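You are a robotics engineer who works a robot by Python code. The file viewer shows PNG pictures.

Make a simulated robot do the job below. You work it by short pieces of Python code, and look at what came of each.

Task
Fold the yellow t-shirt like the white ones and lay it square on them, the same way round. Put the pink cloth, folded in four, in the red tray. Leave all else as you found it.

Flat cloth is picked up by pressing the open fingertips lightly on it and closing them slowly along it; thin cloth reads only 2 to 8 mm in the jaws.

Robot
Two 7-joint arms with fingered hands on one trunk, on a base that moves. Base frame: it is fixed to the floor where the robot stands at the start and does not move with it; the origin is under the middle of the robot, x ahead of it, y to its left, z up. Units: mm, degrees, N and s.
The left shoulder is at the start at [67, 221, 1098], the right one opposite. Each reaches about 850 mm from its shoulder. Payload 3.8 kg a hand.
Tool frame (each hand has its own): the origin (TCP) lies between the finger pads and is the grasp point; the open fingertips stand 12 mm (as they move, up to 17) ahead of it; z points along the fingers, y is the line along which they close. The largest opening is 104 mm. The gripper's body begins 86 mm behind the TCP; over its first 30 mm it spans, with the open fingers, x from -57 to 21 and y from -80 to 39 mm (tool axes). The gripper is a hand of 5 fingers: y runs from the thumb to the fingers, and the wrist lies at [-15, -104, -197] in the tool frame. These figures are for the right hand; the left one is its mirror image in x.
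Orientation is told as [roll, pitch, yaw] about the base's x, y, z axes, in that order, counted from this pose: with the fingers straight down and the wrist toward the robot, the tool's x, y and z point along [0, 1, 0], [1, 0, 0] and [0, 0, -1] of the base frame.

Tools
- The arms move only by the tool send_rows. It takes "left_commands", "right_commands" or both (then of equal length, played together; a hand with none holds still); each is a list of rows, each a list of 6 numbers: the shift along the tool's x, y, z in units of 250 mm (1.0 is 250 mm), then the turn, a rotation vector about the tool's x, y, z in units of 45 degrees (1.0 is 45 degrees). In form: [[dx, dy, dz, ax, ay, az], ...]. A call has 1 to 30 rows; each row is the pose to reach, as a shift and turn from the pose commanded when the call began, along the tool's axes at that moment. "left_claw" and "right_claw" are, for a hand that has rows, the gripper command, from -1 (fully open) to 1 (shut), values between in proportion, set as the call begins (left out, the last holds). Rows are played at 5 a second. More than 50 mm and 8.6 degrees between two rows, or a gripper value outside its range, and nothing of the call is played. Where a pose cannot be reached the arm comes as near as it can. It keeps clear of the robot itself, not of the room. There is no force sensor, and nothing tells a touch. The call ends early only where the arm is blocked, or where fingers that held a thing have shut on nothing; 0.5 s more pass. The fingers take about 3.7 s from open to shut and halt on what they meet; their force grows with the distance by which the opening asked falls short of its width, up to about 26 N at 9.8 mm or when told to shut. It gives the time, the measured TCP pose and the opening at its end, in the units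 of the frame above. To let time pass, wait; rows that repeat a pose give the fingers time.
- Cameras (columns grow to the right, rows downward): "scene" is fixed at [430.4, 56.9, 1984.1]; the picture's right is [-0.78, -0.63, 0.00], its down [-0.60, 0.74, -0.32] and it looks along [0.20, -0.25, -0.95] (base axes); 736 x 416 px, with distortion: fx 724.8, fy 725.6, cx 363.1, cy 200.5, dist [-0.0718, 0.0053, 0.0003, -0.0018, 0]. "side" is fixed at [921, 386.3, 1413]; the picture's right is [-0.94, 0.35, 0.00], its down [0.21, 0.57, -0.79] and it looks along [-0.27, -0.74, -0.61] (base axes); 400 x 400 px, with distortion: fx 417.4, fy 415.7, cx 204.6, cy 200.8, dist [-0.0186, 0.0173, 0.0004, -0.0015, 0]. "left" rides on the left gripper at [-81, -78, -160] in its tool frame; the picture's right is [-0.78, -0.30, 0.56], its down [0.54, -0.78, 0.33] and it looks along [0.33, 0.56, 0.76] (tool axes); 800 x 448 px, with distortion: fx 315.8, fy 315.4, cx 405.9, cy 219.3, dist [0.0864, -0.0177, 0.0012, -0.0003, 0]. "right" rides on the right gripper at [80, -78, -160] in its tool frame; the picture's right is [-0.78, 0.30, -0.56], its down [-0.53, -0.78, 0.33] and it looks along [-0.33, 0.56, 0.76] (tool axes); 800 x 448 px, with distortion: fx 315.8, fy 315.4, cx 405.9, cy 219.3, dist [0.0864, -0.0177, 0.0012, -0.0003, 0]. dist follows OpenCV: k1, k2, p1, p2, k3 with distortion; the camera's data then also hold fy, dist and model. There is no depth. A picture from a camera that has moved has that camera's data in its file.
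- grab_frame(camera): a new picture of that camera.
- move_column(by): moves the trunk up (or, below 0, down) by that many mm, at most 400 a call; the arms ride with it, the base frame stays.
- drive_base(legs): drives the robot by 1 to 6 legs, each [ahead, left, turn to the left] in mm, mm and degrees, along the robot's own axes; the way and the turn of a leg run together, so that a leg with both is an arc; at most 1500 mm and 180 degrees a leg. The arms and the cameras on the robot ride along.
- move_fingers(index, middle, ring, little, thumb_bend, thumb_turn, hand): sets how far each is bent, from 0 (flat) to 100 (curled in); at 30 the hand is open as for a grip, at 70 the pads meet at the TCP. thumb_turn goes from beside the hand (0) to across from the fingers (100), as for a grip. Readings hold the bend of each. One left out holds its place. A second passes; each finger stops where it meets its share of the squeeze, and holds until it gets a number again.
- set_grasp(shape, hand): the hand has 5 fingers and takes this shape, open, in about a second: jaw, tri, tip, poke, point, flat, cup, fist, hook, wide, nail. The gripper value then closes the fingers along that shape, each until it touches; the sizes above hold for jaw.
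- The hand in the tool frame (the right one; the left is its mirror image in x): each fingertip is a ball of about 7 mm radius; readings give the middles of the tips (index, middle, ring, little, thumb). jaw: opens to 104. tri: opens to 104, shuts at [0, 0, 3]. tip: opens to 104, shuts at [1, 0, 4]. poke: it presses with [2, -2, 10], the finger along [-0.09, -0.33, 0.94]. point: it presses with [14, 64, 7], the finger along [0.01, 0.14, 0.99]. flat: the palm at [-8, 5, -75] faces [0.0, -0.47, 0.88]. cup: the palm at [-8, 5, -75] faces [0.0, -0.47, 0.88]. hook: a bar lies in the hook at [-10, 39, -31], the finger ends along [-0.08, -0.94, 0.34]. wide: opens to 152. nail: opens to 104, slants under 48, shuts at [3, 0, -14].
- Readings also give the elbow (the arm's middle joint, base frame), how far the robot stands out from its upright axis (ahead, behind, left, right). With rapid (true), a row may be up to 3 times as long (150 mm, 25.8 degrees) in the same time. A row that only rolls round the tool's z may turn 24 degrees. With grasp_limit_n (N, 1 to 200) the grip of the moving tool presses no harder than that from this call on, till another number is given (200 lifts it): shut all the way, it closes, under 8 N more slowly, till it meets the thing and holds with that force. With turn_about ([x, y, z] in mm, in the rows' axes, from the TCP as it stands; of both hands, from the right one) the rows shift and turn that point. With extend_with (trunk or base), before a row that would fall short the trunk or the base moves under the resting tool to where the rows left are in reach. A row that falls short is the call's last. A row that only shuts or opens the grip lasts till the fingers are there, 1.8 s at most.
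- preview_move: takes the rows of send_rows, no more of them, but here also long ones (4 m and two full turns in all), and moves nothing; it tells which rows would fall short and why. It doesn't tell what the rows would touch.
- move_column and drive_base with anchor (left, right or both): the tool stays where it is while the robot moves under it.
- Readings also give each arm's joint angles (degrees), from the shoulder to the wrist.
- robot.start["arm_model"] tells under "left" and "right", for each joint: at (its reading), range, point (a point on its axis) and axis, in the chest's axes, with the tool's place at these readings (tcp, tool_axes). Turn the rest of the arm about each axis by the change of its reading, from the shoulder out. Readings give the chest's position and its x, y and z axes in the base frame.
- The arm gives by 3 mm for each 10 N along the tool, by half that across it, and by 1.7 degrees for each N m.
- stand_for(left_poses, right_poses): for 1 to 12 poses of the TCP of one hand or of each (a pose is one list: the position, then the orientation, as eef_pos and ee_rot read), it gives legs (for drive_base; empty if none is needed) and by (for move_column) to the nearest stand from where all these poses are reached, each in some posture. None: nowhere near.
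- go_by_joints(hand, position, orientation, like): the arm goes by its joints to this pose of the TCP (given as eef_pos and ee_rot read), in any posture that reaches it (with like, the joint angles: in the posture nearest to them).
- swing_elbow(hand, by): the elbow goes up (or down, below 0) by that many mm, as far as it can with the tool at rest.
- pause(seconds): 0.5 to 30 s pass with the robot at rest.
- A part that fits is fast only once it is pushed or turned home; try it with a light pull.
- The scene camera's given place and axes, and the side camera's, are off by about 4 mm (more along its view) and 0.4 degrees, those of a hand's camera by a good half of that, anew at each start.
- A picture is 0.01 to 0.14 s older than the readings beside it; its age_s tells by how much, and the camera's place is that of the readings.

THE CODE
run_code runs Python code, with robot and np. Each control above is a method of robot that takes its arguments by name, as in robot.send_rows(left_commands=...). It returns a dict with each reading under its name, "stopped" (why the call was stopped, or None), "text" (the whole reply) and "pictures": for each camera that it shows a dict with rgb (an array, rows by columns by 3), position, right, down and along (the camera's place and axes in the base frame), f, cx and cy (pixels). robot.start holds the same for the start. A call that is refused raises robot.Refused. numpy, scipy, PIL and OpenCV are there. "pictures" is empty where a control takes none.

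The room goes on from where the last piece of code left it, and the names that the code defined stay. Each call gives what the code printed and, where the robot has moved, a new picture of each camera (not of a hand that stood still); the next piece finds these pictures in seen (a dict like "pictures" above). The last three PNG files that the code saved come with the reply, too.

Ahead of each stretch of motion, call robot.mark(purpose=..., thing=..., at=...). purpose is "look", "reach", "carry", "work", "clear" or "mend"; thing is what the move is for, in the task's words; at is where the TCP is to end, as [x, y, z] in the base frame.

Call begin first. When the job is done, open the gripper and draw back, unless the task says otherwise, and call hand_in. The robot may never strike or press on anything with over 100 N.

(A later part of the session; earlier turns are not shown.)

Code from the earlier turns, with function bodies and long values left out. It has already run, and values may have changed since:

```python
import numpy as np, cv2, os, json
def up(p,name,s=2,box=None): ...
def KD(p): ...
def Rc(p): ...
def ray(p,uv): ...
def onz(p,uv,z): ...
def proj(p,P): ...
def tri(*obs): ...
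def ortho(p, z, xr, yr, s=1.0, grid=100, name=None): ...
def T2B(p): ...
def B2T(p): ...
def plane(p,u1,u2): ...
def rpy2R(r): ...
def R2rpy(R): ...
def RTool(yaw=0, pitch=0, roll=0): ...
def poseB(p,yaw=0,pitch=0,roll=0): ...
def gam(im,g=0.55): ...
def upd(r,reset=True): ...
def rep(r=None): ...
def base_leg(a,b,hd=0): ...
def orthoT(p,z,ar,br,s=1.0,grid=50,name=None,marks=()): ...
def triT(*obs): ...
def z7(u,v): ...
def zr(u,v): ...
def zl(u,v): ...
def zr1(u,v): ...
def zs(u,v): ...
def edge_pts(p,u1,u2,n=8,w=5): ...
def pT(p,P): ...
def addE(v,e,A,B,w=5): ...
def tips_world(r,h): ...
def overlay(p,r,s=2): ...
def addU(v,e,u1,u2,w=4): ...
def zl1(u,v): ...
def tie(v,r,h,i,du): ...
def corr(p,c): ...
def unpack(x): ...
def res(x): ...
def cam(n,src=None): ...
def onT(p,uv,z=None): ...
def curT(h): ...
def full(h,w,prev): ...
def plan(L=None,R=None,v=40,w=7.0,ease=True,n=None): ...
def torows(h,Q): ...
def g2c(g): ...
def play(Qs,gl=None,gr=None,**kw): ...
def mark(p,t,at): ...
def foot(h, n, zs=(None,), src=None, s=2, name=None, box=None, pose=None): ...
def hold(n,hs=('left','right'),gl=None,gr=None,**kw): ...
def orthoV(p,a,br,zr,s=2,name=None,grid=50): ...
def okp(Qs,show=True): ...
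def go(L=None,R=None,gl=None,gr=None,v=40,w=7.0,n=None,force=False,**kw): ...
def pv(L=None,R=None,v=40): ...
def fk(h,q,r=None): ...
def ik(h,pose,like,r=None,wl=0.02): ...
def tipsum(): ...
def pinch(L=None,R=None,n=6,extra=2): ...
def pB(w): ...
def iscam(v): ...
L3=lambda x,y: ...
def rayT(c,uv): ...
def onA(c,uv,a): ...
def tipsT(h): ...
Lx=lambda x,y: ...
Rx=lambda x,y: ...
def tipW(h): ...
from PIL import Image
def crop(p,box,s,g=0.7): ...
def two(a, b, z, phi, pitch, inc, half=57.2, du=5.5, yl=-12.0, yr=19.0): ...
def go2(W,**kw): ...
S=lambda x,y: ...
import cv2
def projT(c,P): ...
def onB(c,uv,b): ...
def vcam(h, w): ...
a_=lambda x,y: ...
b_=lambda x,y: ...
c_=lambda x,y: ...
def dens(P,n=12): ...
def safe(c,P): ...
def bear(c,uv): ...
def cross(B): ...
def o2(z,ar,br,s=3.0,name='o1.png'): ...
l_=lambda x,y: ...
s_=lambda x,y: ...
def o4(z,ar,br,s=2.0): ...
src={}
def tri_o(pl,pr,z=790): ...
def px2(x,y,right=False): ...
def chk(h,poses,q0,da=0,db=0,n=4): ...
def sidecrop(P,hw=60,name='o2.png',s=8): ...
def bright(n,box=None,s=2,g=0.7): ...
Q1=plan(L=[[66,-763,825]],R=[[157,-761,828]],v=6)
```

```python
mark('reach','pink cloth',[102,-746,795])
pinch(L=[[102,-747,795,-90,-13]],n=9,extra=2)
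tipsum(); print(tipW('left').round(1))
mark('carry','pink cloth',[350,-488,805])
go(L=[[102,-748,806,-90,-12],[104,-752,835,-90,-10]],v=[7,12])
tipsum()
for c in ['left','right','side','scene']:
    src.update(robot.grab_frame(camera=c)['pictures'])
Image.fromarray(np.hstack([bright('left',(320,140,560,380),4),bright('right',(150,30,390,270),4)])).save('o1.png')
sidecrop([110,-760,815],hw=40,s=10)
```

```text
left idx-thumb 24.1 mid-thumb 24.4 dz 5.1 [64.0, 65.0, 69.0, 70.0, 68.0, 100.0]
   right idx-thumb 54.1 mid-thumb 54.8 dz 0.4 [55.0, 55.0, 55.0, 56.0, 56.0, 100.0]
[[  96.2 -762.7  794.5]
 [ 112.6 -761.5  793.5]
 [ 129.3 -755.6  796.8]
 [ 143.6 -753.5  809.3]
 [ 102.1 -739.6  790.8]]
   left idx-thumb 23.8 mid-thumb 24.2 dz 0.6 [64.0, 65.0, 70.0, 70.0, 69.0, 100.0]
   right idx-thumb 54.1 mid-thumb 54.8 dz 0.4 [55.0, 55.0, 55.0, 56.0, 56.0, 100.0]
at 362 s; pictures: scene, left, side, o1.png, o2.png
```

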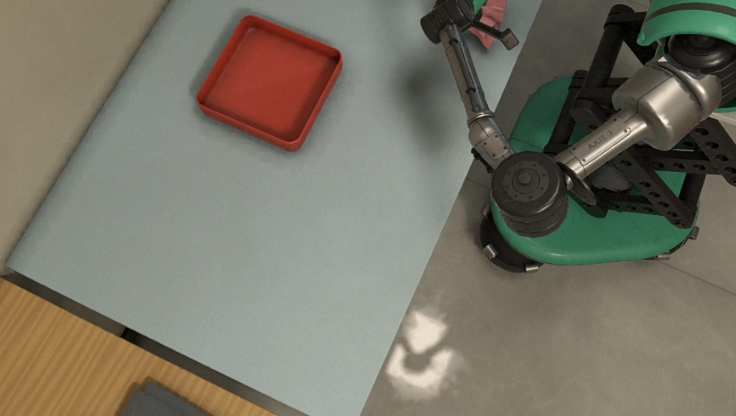

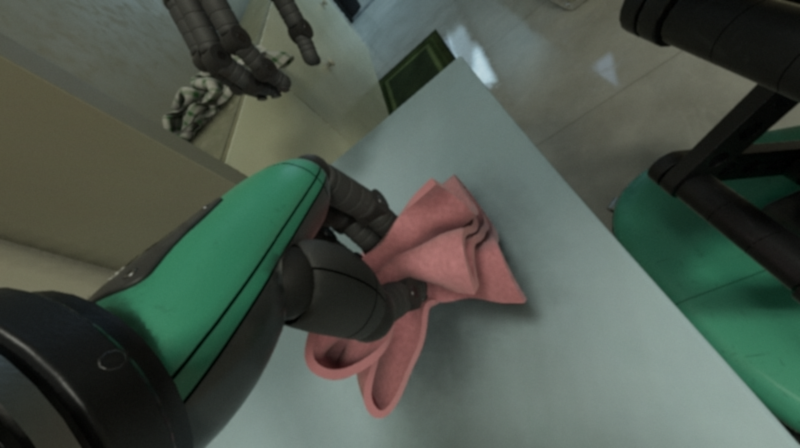

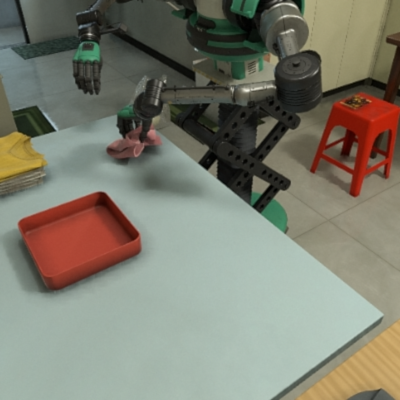

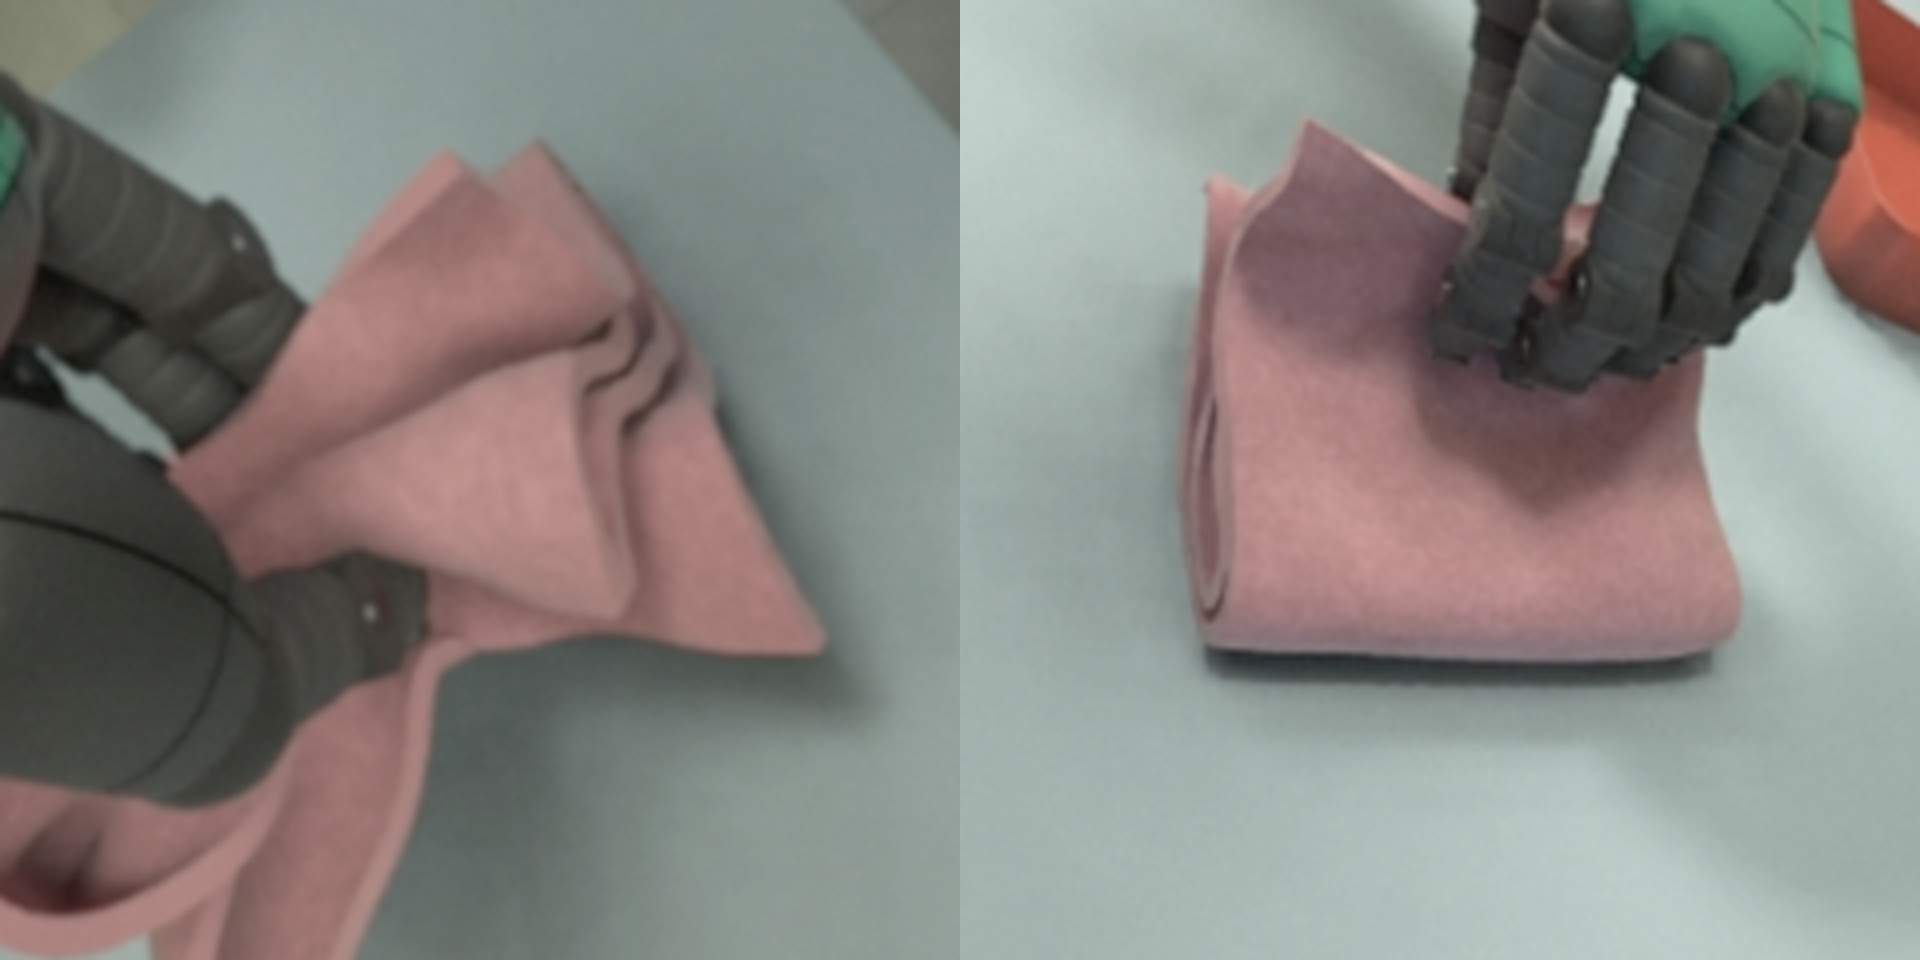

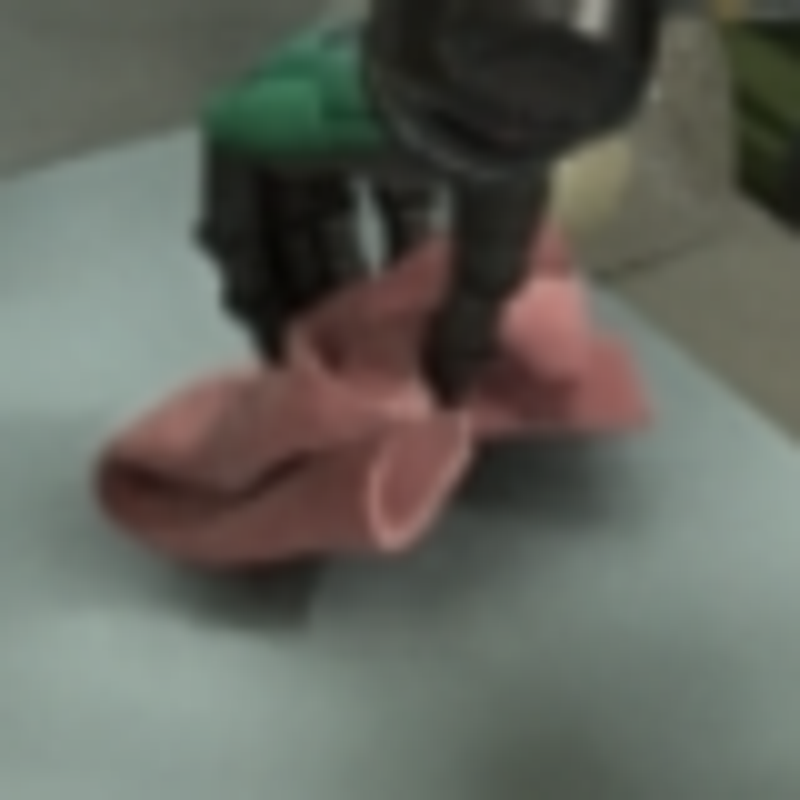

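```python
ii=[]
for n,z in [('scene',823),('scene',786),('side',823),('side',786)]:
    ii.append(orthoT(cam(n,src),z,(260,520),(-620,-360),2.5,grid=20))
Image.fromarray(np.vstack([np.hstack(ii[:2]),np.hstack(ii[2:])])).save('o1.png')
```

```text
at 362 s; pictures: o1.png
```

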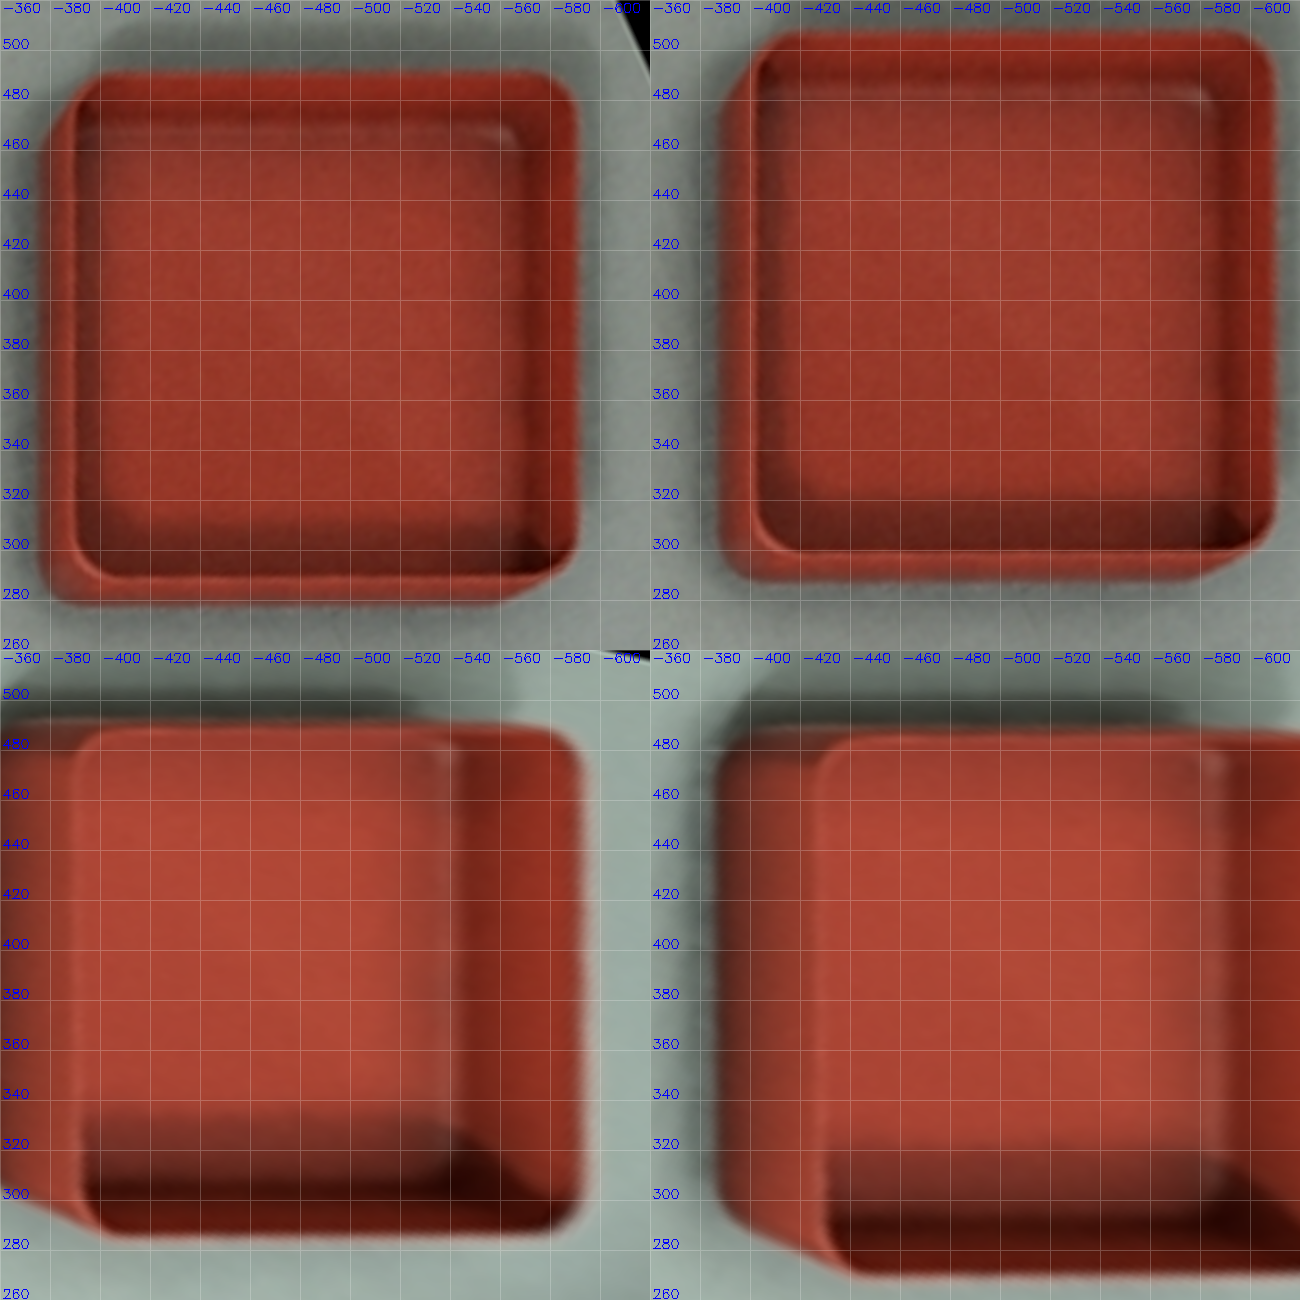

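```python
mark('carry','pink cloth',[372,-499,805])
ok=go(L=[[112,-758,875,-88,-10],[150,-735,918,-75,-12],[260,-620,932,-40,-15],[370,-520,928,-8,-15],[405,-499,905,0,-15]],v=[18,22,30,30,20],w=6)
rep(); tipsum()
for c in ['left','right','side','scene']:
    src.update(robot.grab_frame(camera=c)['pictures'])
sidecrop([400,-490,850],hw=80,s=6)
ii=[]
for n,z in [('scene',825),('left',825),('side',825)]:
    ii.append(orthoT(cam(n,src),z,(260,560),(-620,-360),2.2,grid=20))
Image.fromarray(np.hstack(ii)).save('o1.png')
```

```text
t 366.3 stopped None base T [-291. -843.] -0.1 chest [-278. -842. 1148.] trunk [-221.0, 236.0]
  left [ 404.2 -498.6  905.2] ypr [ -0.1 -15.   -0. ] gap 7.2 elbow [ -62. -390. 1103.] q [85, 58, -82, 80, 56, -38, 36]
  right [ 128.8 -969.7  905.3] ypr [ 60.3 -15.2  -0.1] gap 37.2 elbow [ -163. -1343.  1100.] q [60, 78, -64, 130, 90, -35, -17]
   left idx-thumb 23.5 mid-thumb 22.9 dz 0.2 [65.0, 65.0, 70.0, 70.0, 69.0, 100.0]
   right idx-thumb 54.1 mid-thumb 54.8 dz 0.3 [55.0, 55.0, 55.0, 56.0, 56.0, 100.0]
at 367 s; pictures: scene, left, side, o2.png, o1.png
```

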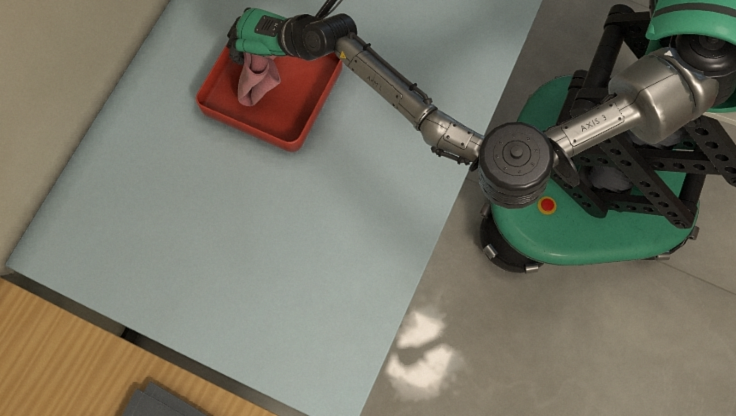

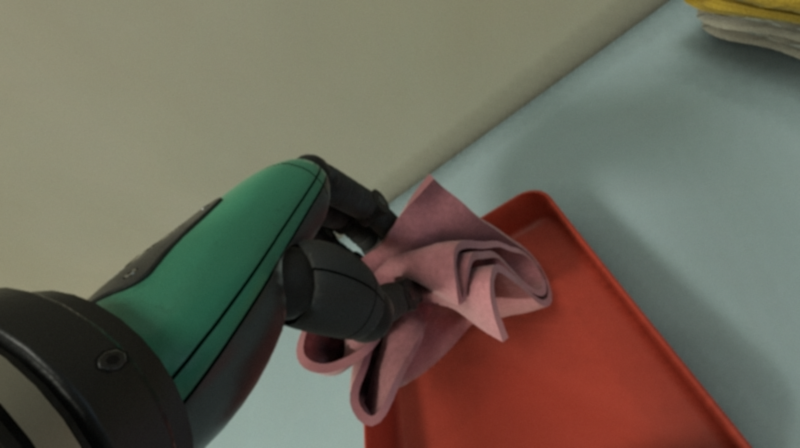

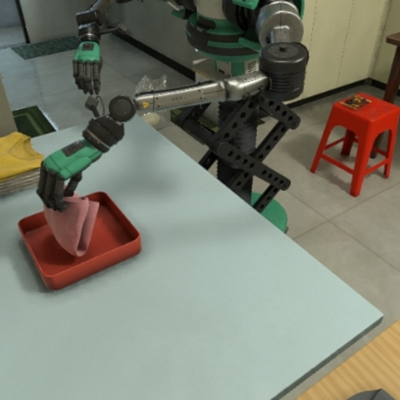

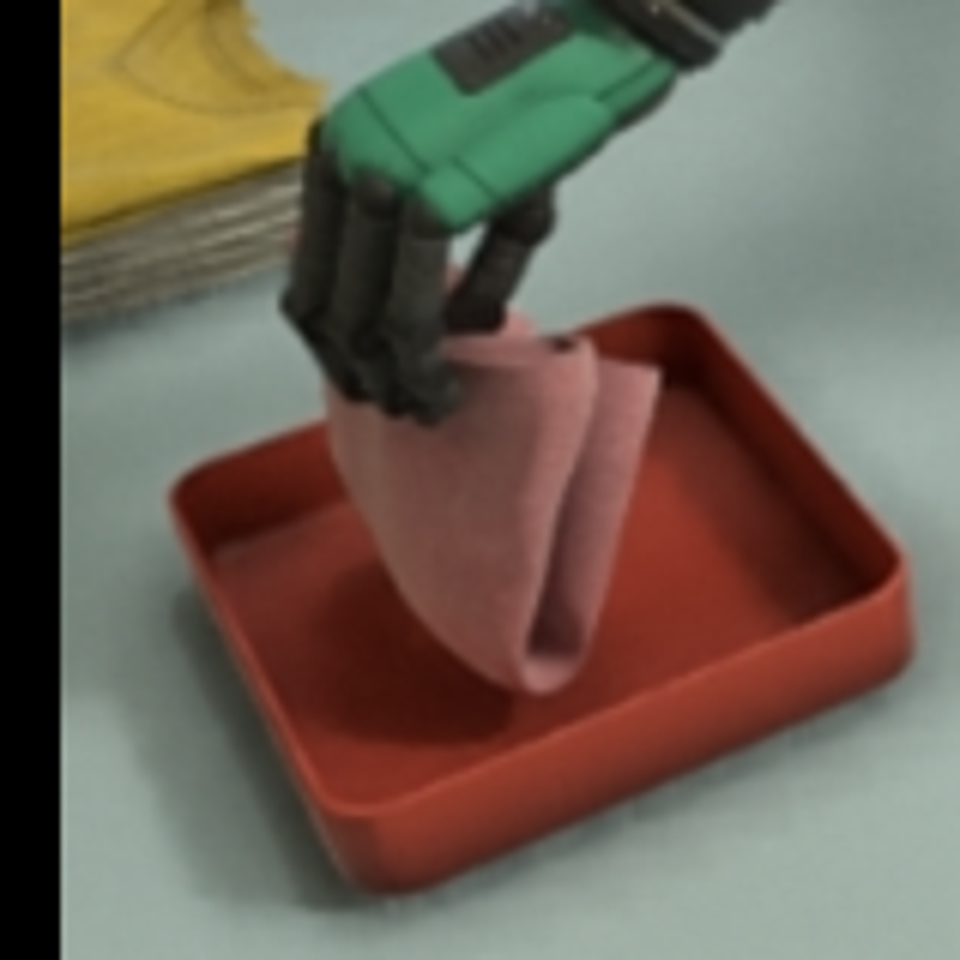

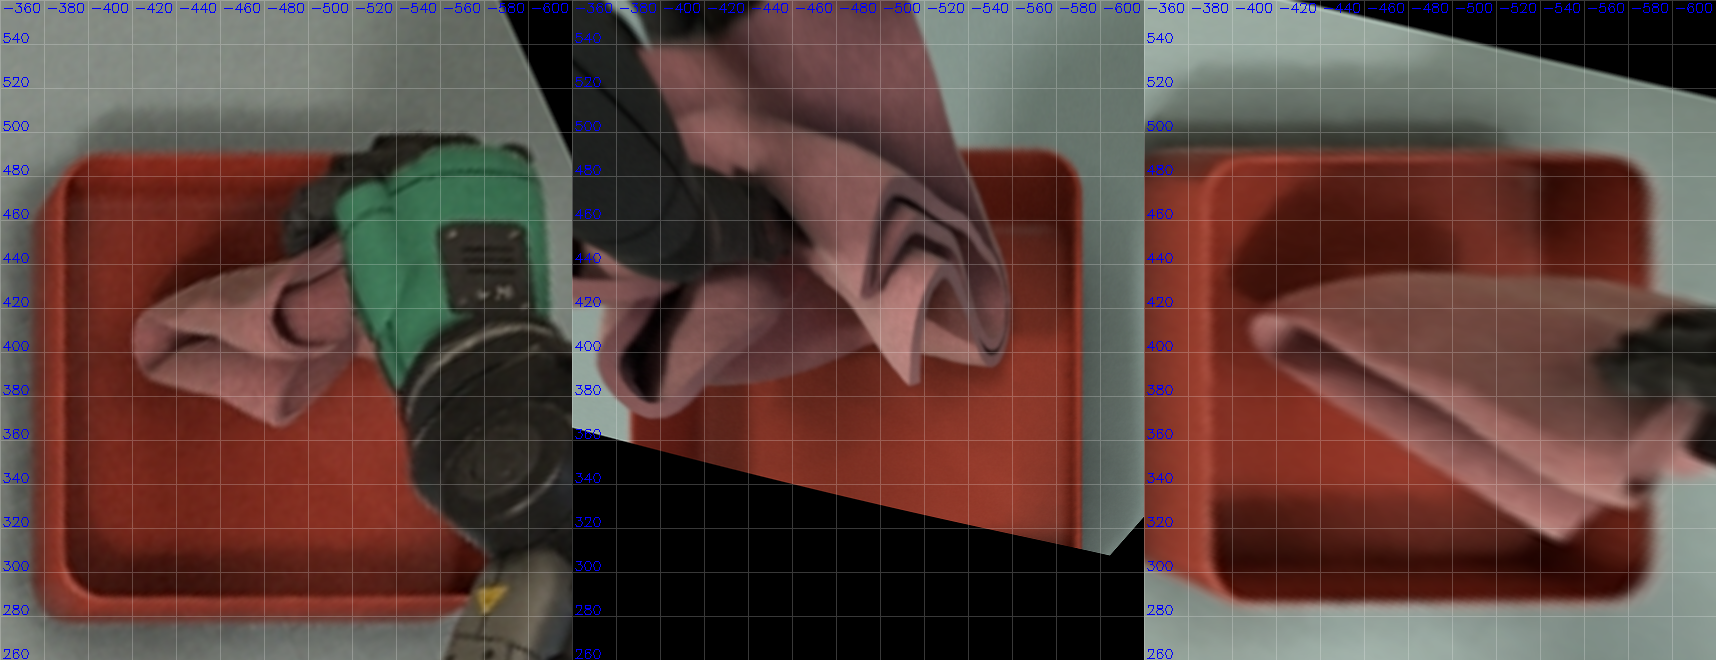

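```python
mark('carry','pink cloth',[374,-502,804])
ok=go(L=[[436,-502,896,0,-18],[449,-502,876,0,-22],[434,-502,866,0,-24],[405,-502,849,0,-24],[383,-502,826,0,-19],[375,-502,806,0,-14]],v=[18,12,10,13,13,9])
rep(); tipsum()
for c in ['left','right','side','scene']:
    src.update(robot.grab_frame(camera=c)['pictures'])
sidecrop([400,-490,820],hw=75,s=6)
ii=[]
for n,z in [('scene',805),('left',805),('side',805)]:
    ii.append(orthoT(cam(n,src),z,(260,520),(-620,-360),2.2,grid=20))
Image.fromarray(np.hstack(ii)).save('o1.png')
```

```text
t 370.1 stopped None base T [-291. -843.] -0.1 chest [-278. -842. 1147.] trunk [-221.0, 236.0]
  left [ 374.4 -502.2  808.4] ypr [  0.1 -14.2  -0.1] gap 6.8 elbow [ -75. -388. 1068.] q [73, 58, -82, 81, 42, -31, 48]
  right [ 128.6 -969.9  905.3] ypr [ 60.3 -15.2  -0.1] gap 37.2 elbow [ -163. -1344.  1099.] q [60, 78, -64, 130, 90, -35, -17]
   left idx-thumb 23.5 mid-thumb 23.0 dz 2.4 [65.0, 65.0, 70.0, 70.0, 69.0, 100.0]
   right idx-thumb 54.1 mid-thumb 54.8 dz 0.3 [55.0, 55.0, 55.0, 56.0, 56.0, 100.0]
at 370 s; pictures: scene, left, side, o2.png, o1.png
```

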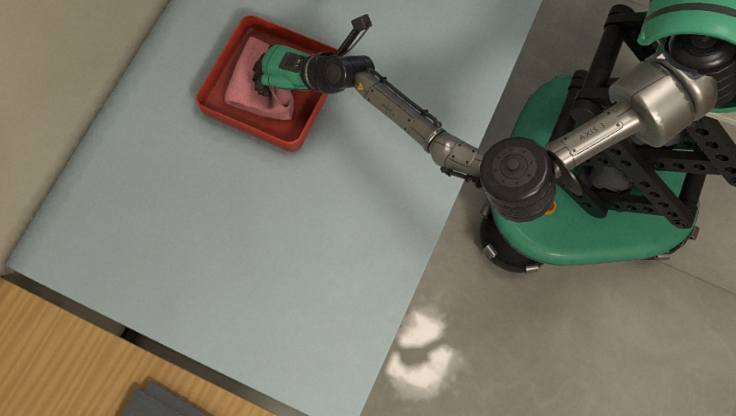

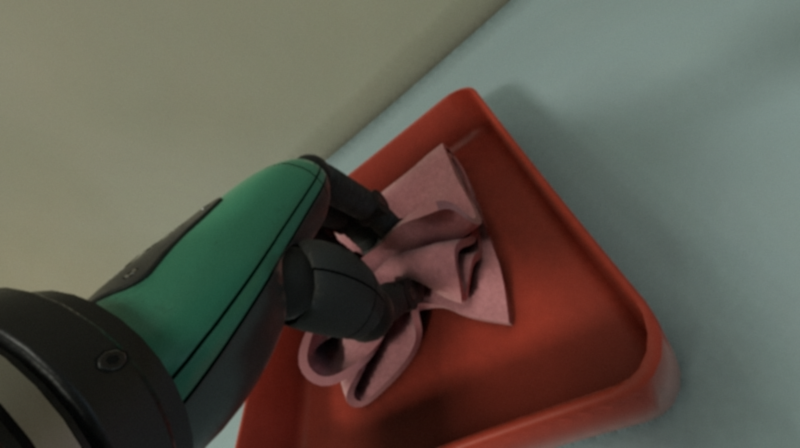

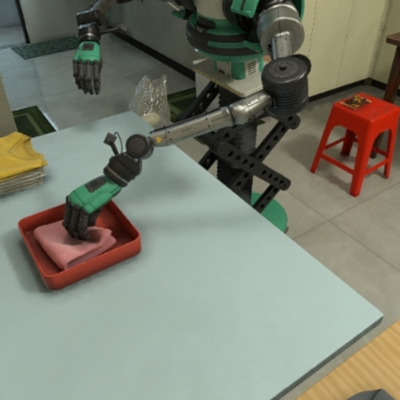

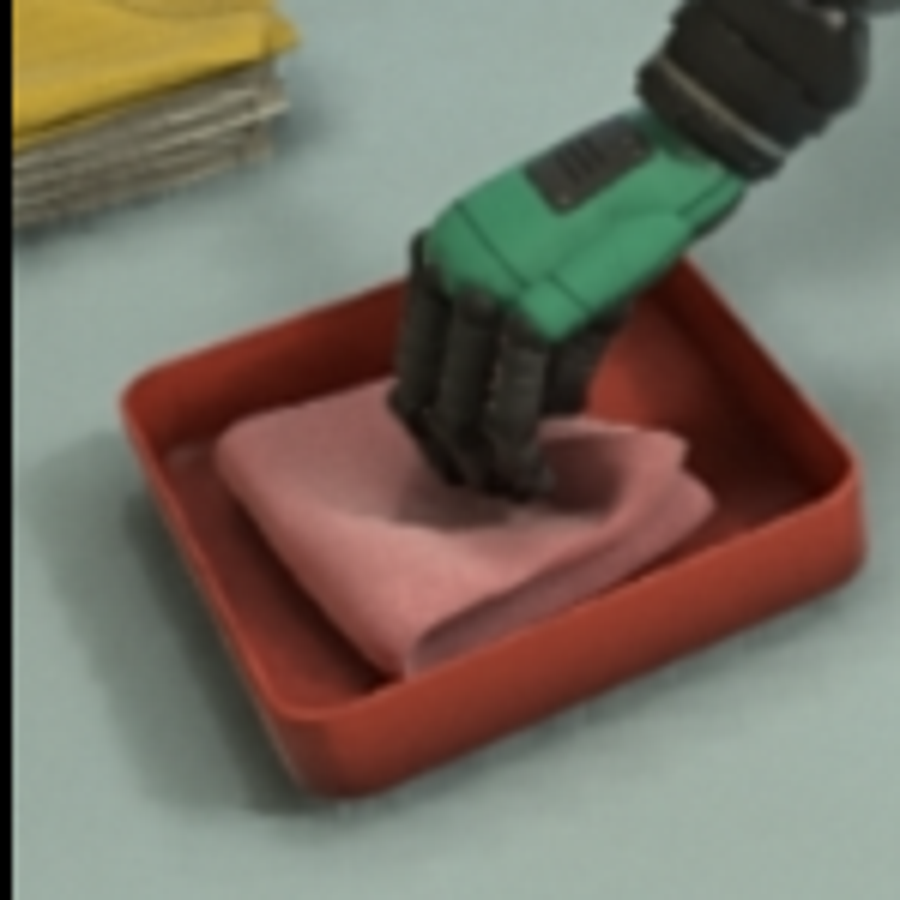

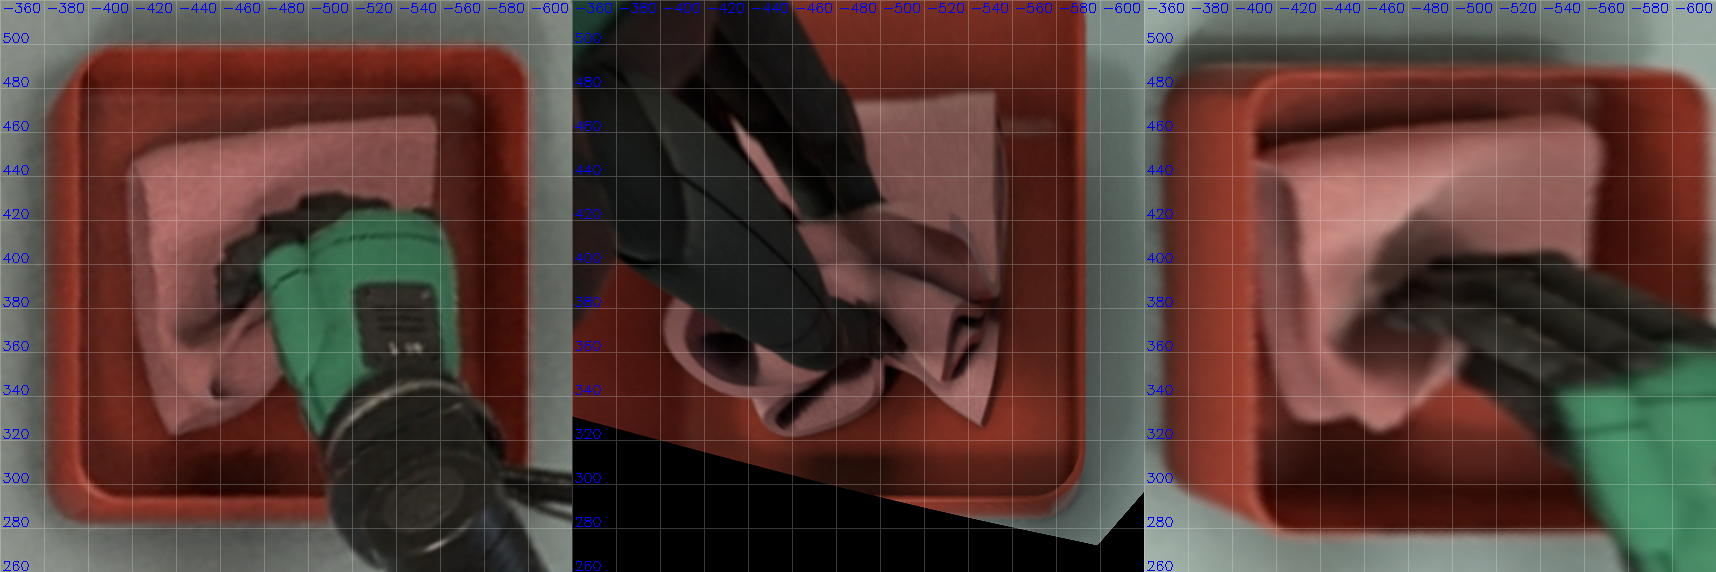

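```python
mark('clear','pink cloth',[270,-520,930])
Q=plan(L=[[357,-502,805,0,-6]],n=8,ease=False); Q={h:np.vstack([q,q[-1:]]) for h,q in Q.items()}
play(Q,gl=54)
tipsum()
go(L=[[357,-502,825,0,-6],[354,-504,865,0,-6],[330,-512,905,0,-8]],gl=60,v=[10,20,25])
rep()
for c in ['left','right','side','scene']:
    src.update(robot.grab_frame(camera=c)['pictures'])
sidecrop([400,-490,820],hw=75,s=6)
ii=[]
for n,z in [('scene',805),('left',805),('side',805)]:
    ii.append(orthoT(cam(n,src),z,(260,520),(-620,-360),2.2,grid=20))
Image.fromarray(np.hstack(ii)).save('o1.png')
```

```text
left idx-thumb 69.0 mid-thumb 70.2 dz 1.6 [50.0, 49.0, 49.0, 49.0, 49.0, 100.0]
   right idx-thumb 54.1 mid-thumb 54.8 dz 0.2 [55.0, 55.0, 55.0, 56.0, 56.0, 100.0]
t 374.0 stopped None base T [-291. -843.] -0.1 chest [-278. -842. 1148.] trunk [-221.0, 236.0]
  left [ 329.1 -511.8  905.7] ypr [-0.2 -7.9  0.2] gap 60.8 elbow [-102. -363. 1111.] q [83, 67, -80, 96, 56, -49, 40]
  right [ 128.9 -969.7  905.1] ypr [ 60.3 -15.2  -0.1] gap 37.2 elbow [ -163. -1344.  1100.] q [60, 78, -64, 130, 90, -35, -17]
at 374 s; pictures: scene, left, side, o2.png, o1.png
```

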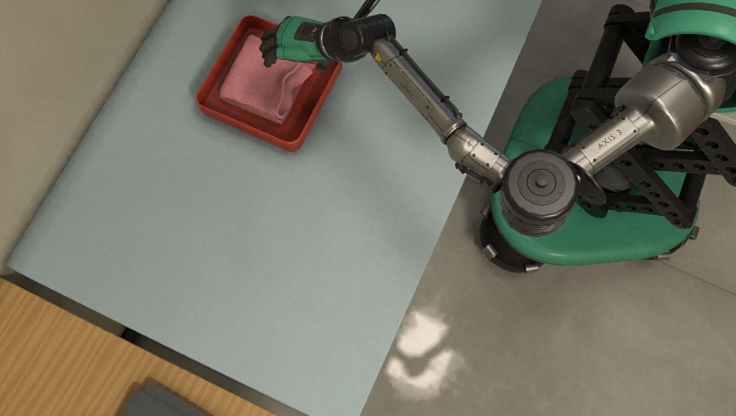

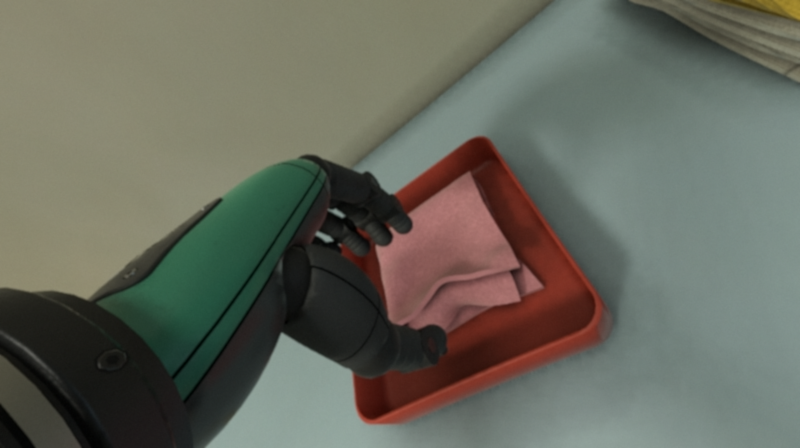

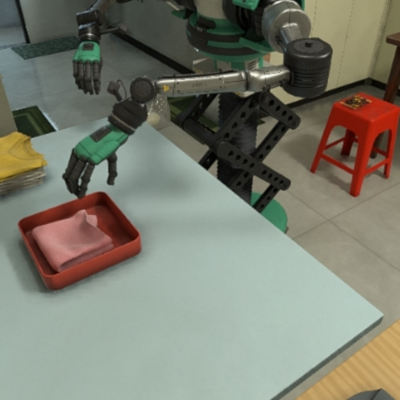

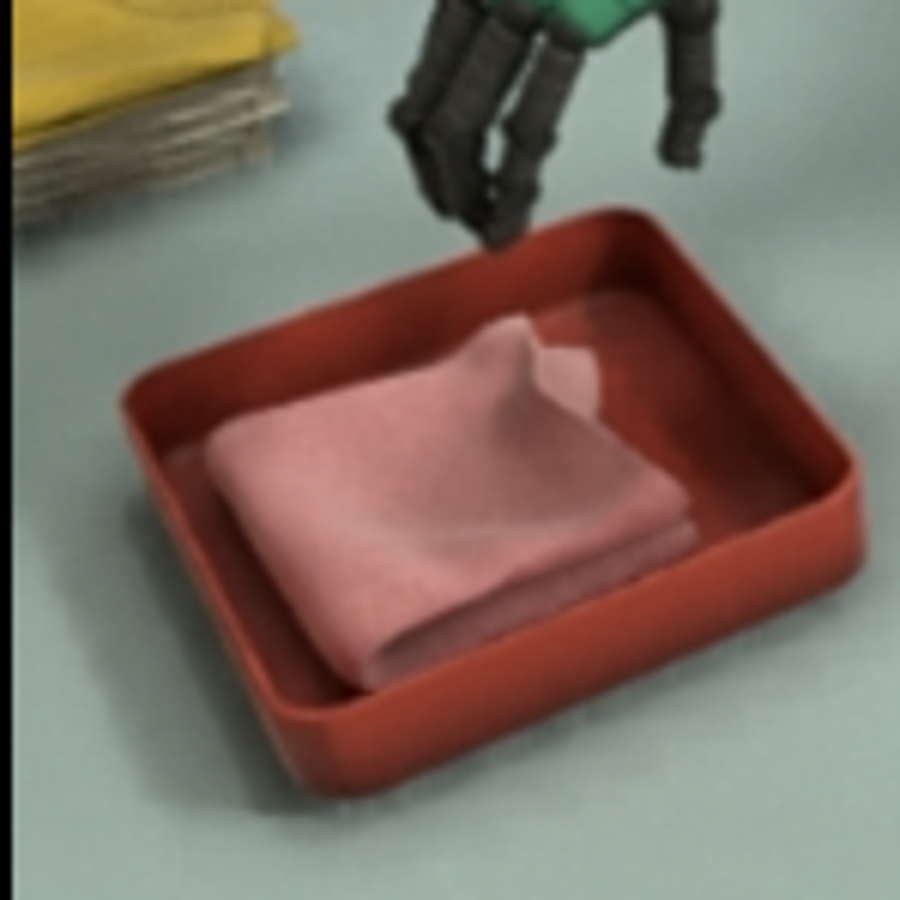

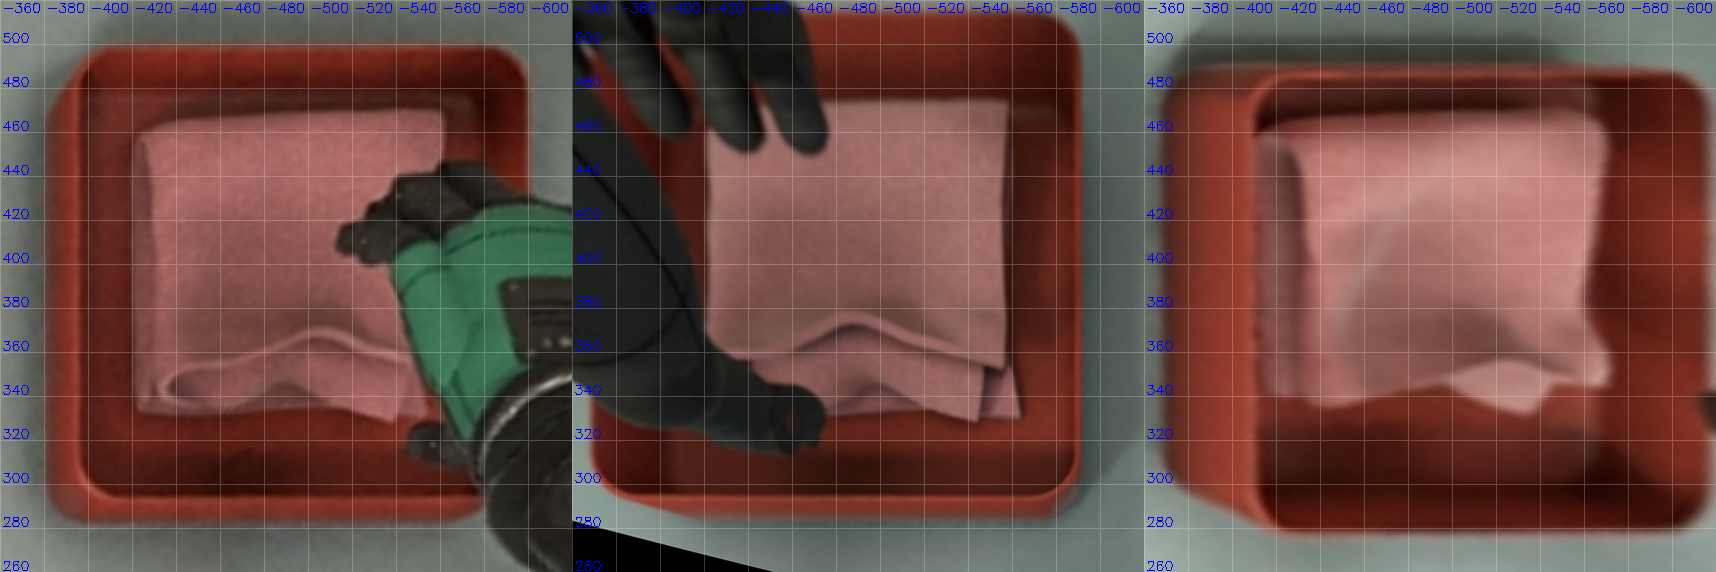

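```python
Image.fromarray(np.hstack([bright('left',(360,150,580,370),4,0.8), cv2.resize(src['scene']['rgb'][20:140,205:325],(880,880),interpolation=cv2.INTER_CUBIC)])).save('o1.png')
def tri_ortho(obs,z):
    A=[];b=[]
    for n,p in obs:
        c=cam(n,src); o=B2T(np.array(c['position'])); d=np.array([p[0],p[1],z])-o; d/=np.linalg.norm(d); M=np.eye(3)-np.outer(d,d); A.append(M); b.append(M@o)
    return np.linalg.solve(sum(A),sum(b)).round(1)
f=lambda x,y,k:(520-y/2.2,-360-(x-572*k)/2.2)
print('top mid edge',tri_ortho([('scene',f(320,332,0)),('left',f(858,317,1))],805))
print('3rd mid edge',tri_ortho([('scene',f(300,385,0)),('left',f(868,379,1))],805))
print('3rd corner',tri_ortho([('scene',f(392,420,0)),('left',f(977,420,1)),('side',f(1530,412,2))],805))
print('top corner',tri_ortho([('left',f(1004,364,1)),('side',f(1606,384,2))],805))
print('fold R',tri_ortho([('scene',f(443,112,0)),('left',f(1006,102,1))],805))
```

```text
top mid edge [ 363.8 -497.7  823.9]
3rd mid edge [ 345.3 -495.6  807.7]
3rd corner [ 331.1 -542.2  798.8]
top corner [ 349.  -557.6  815.1]
fold R [ 466.3 -558.1  812.1]
at 374 s; pictures: o1.png
```

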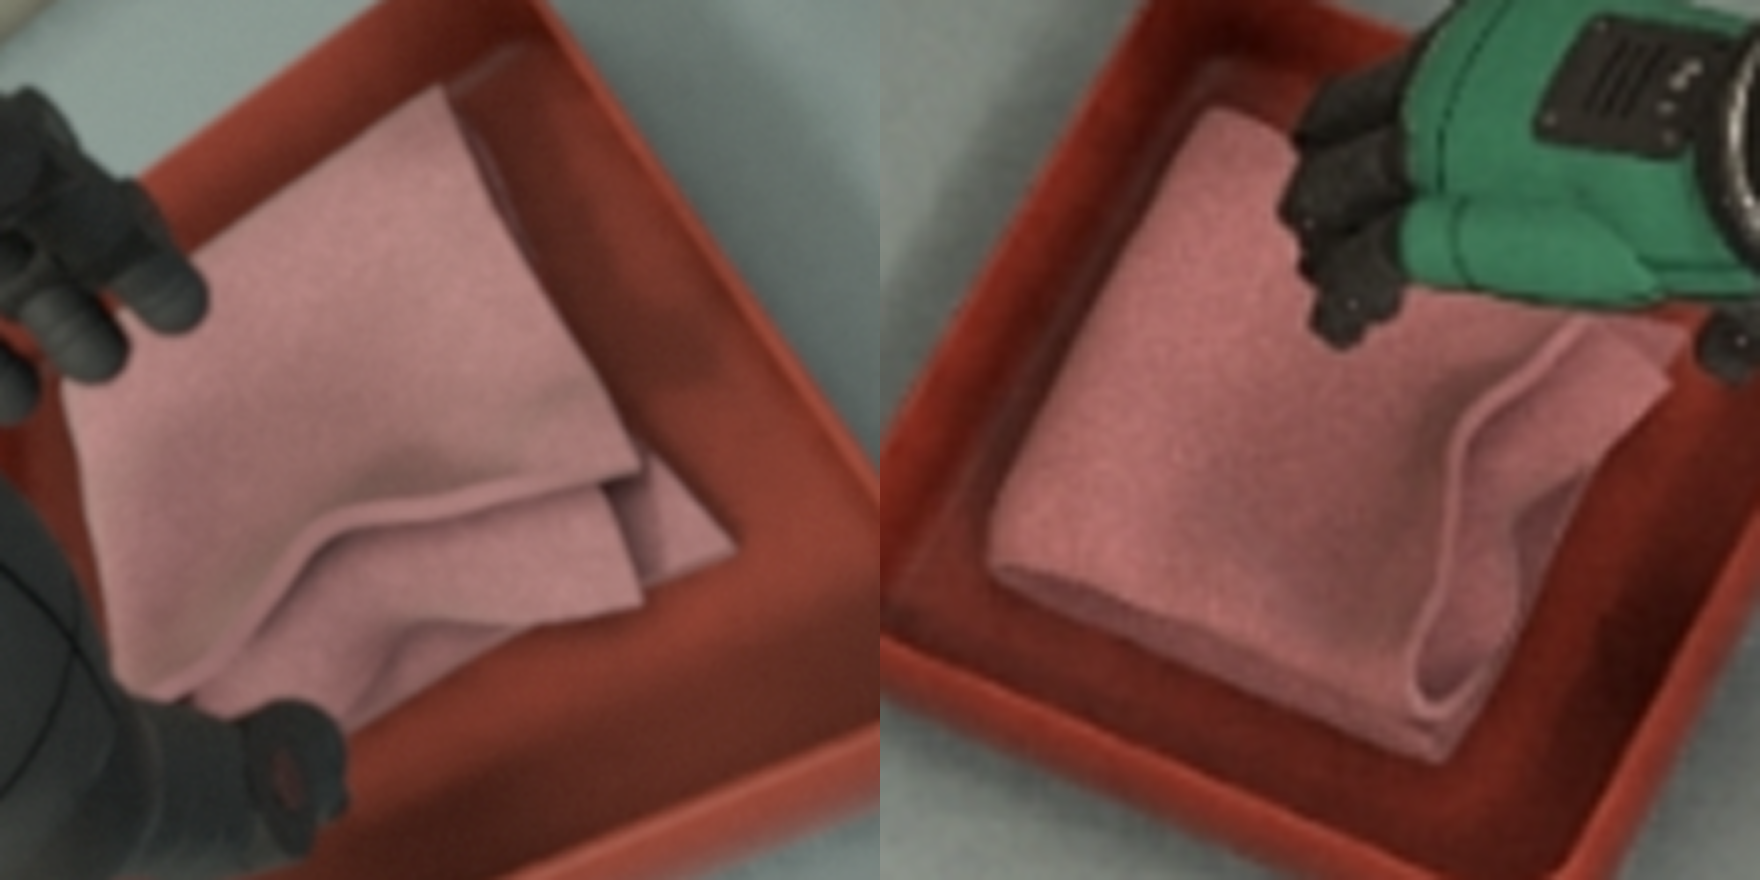

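```python
mark('work','pink cloth',[352,-503,808])
go(L=[[368,-505,875,0,-3],[392,-503,845,0,0],[395,-503,828,0,0]],gl=6,v=[11,11,8])
tipsum()
go(L=[[390,-503,811],[374,-503,808],[354,-503,807]],v=[9,9,8])
tipsum()
mark('clear','pink cloth',[230,-560,930])
go(L=[[351,-503,825],[345,-505,865,0,-3],[300,-525,910,-5,-8]],v=[10,20,28])
rep()
for c in ['left','right','side','scene']:
    src.update(robot.grab_frame(camera=c)['pictures'])
sidecrop([400,-490,820],hw=75,s=6)
ii=[]
for n,z in [('scene',805),('left',805),('side',805)]:
    ii.append(orthoT(cam(n,src),z,(260,520),(-620,-360),2.2,grid=20))
Image.fromarray(np.hstack(ii)).save('o1.png')
```

```text
left idx-thumb 21.9 mid-thumb 24.0 dz 0.6 [67.0, 68.0, 67.0, 67.0, 68.0, 100.0]
   right idx-thumb 54.1 mid-thumb 54.8 dz 0.1 [55.0, 55.0, 55.0, 56.0, 56.0, 100.0]
   left idx-thumb 22.1 mid-thumb 24.5 dz 3.5 [68.0, 67.0, 67.0, 67.0, 68.0, 100.0]
   right idx-thumb 54.1 mid-thumb 54.8 dz 0.2 [55.0, 55.0, 55.0, 56.0, 56.0, 100.0]
t 380.8 stopped None base T [-291. -843.] -0.1 chest [-278. -842. 1148.] trunk [-221.0, 236.0]
  left [ 299.  -525.7  910.8] ypr [-5.  -7.9  0.2] gap 4.9 elbow [-123. -353. 1116.] q [83, 72, -81, 104, 59, -48, 38]
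  right [ 129.  -969.8  905.1] ypr [ 60.3 -15.2  -0.1] gap 37.2 elbow [ -163. -1344.  1100.] q [60, 78, -64, 130, 90, -35, -17]
at 381 s; pictures: scene, left, side, o2.png, o1.png
```

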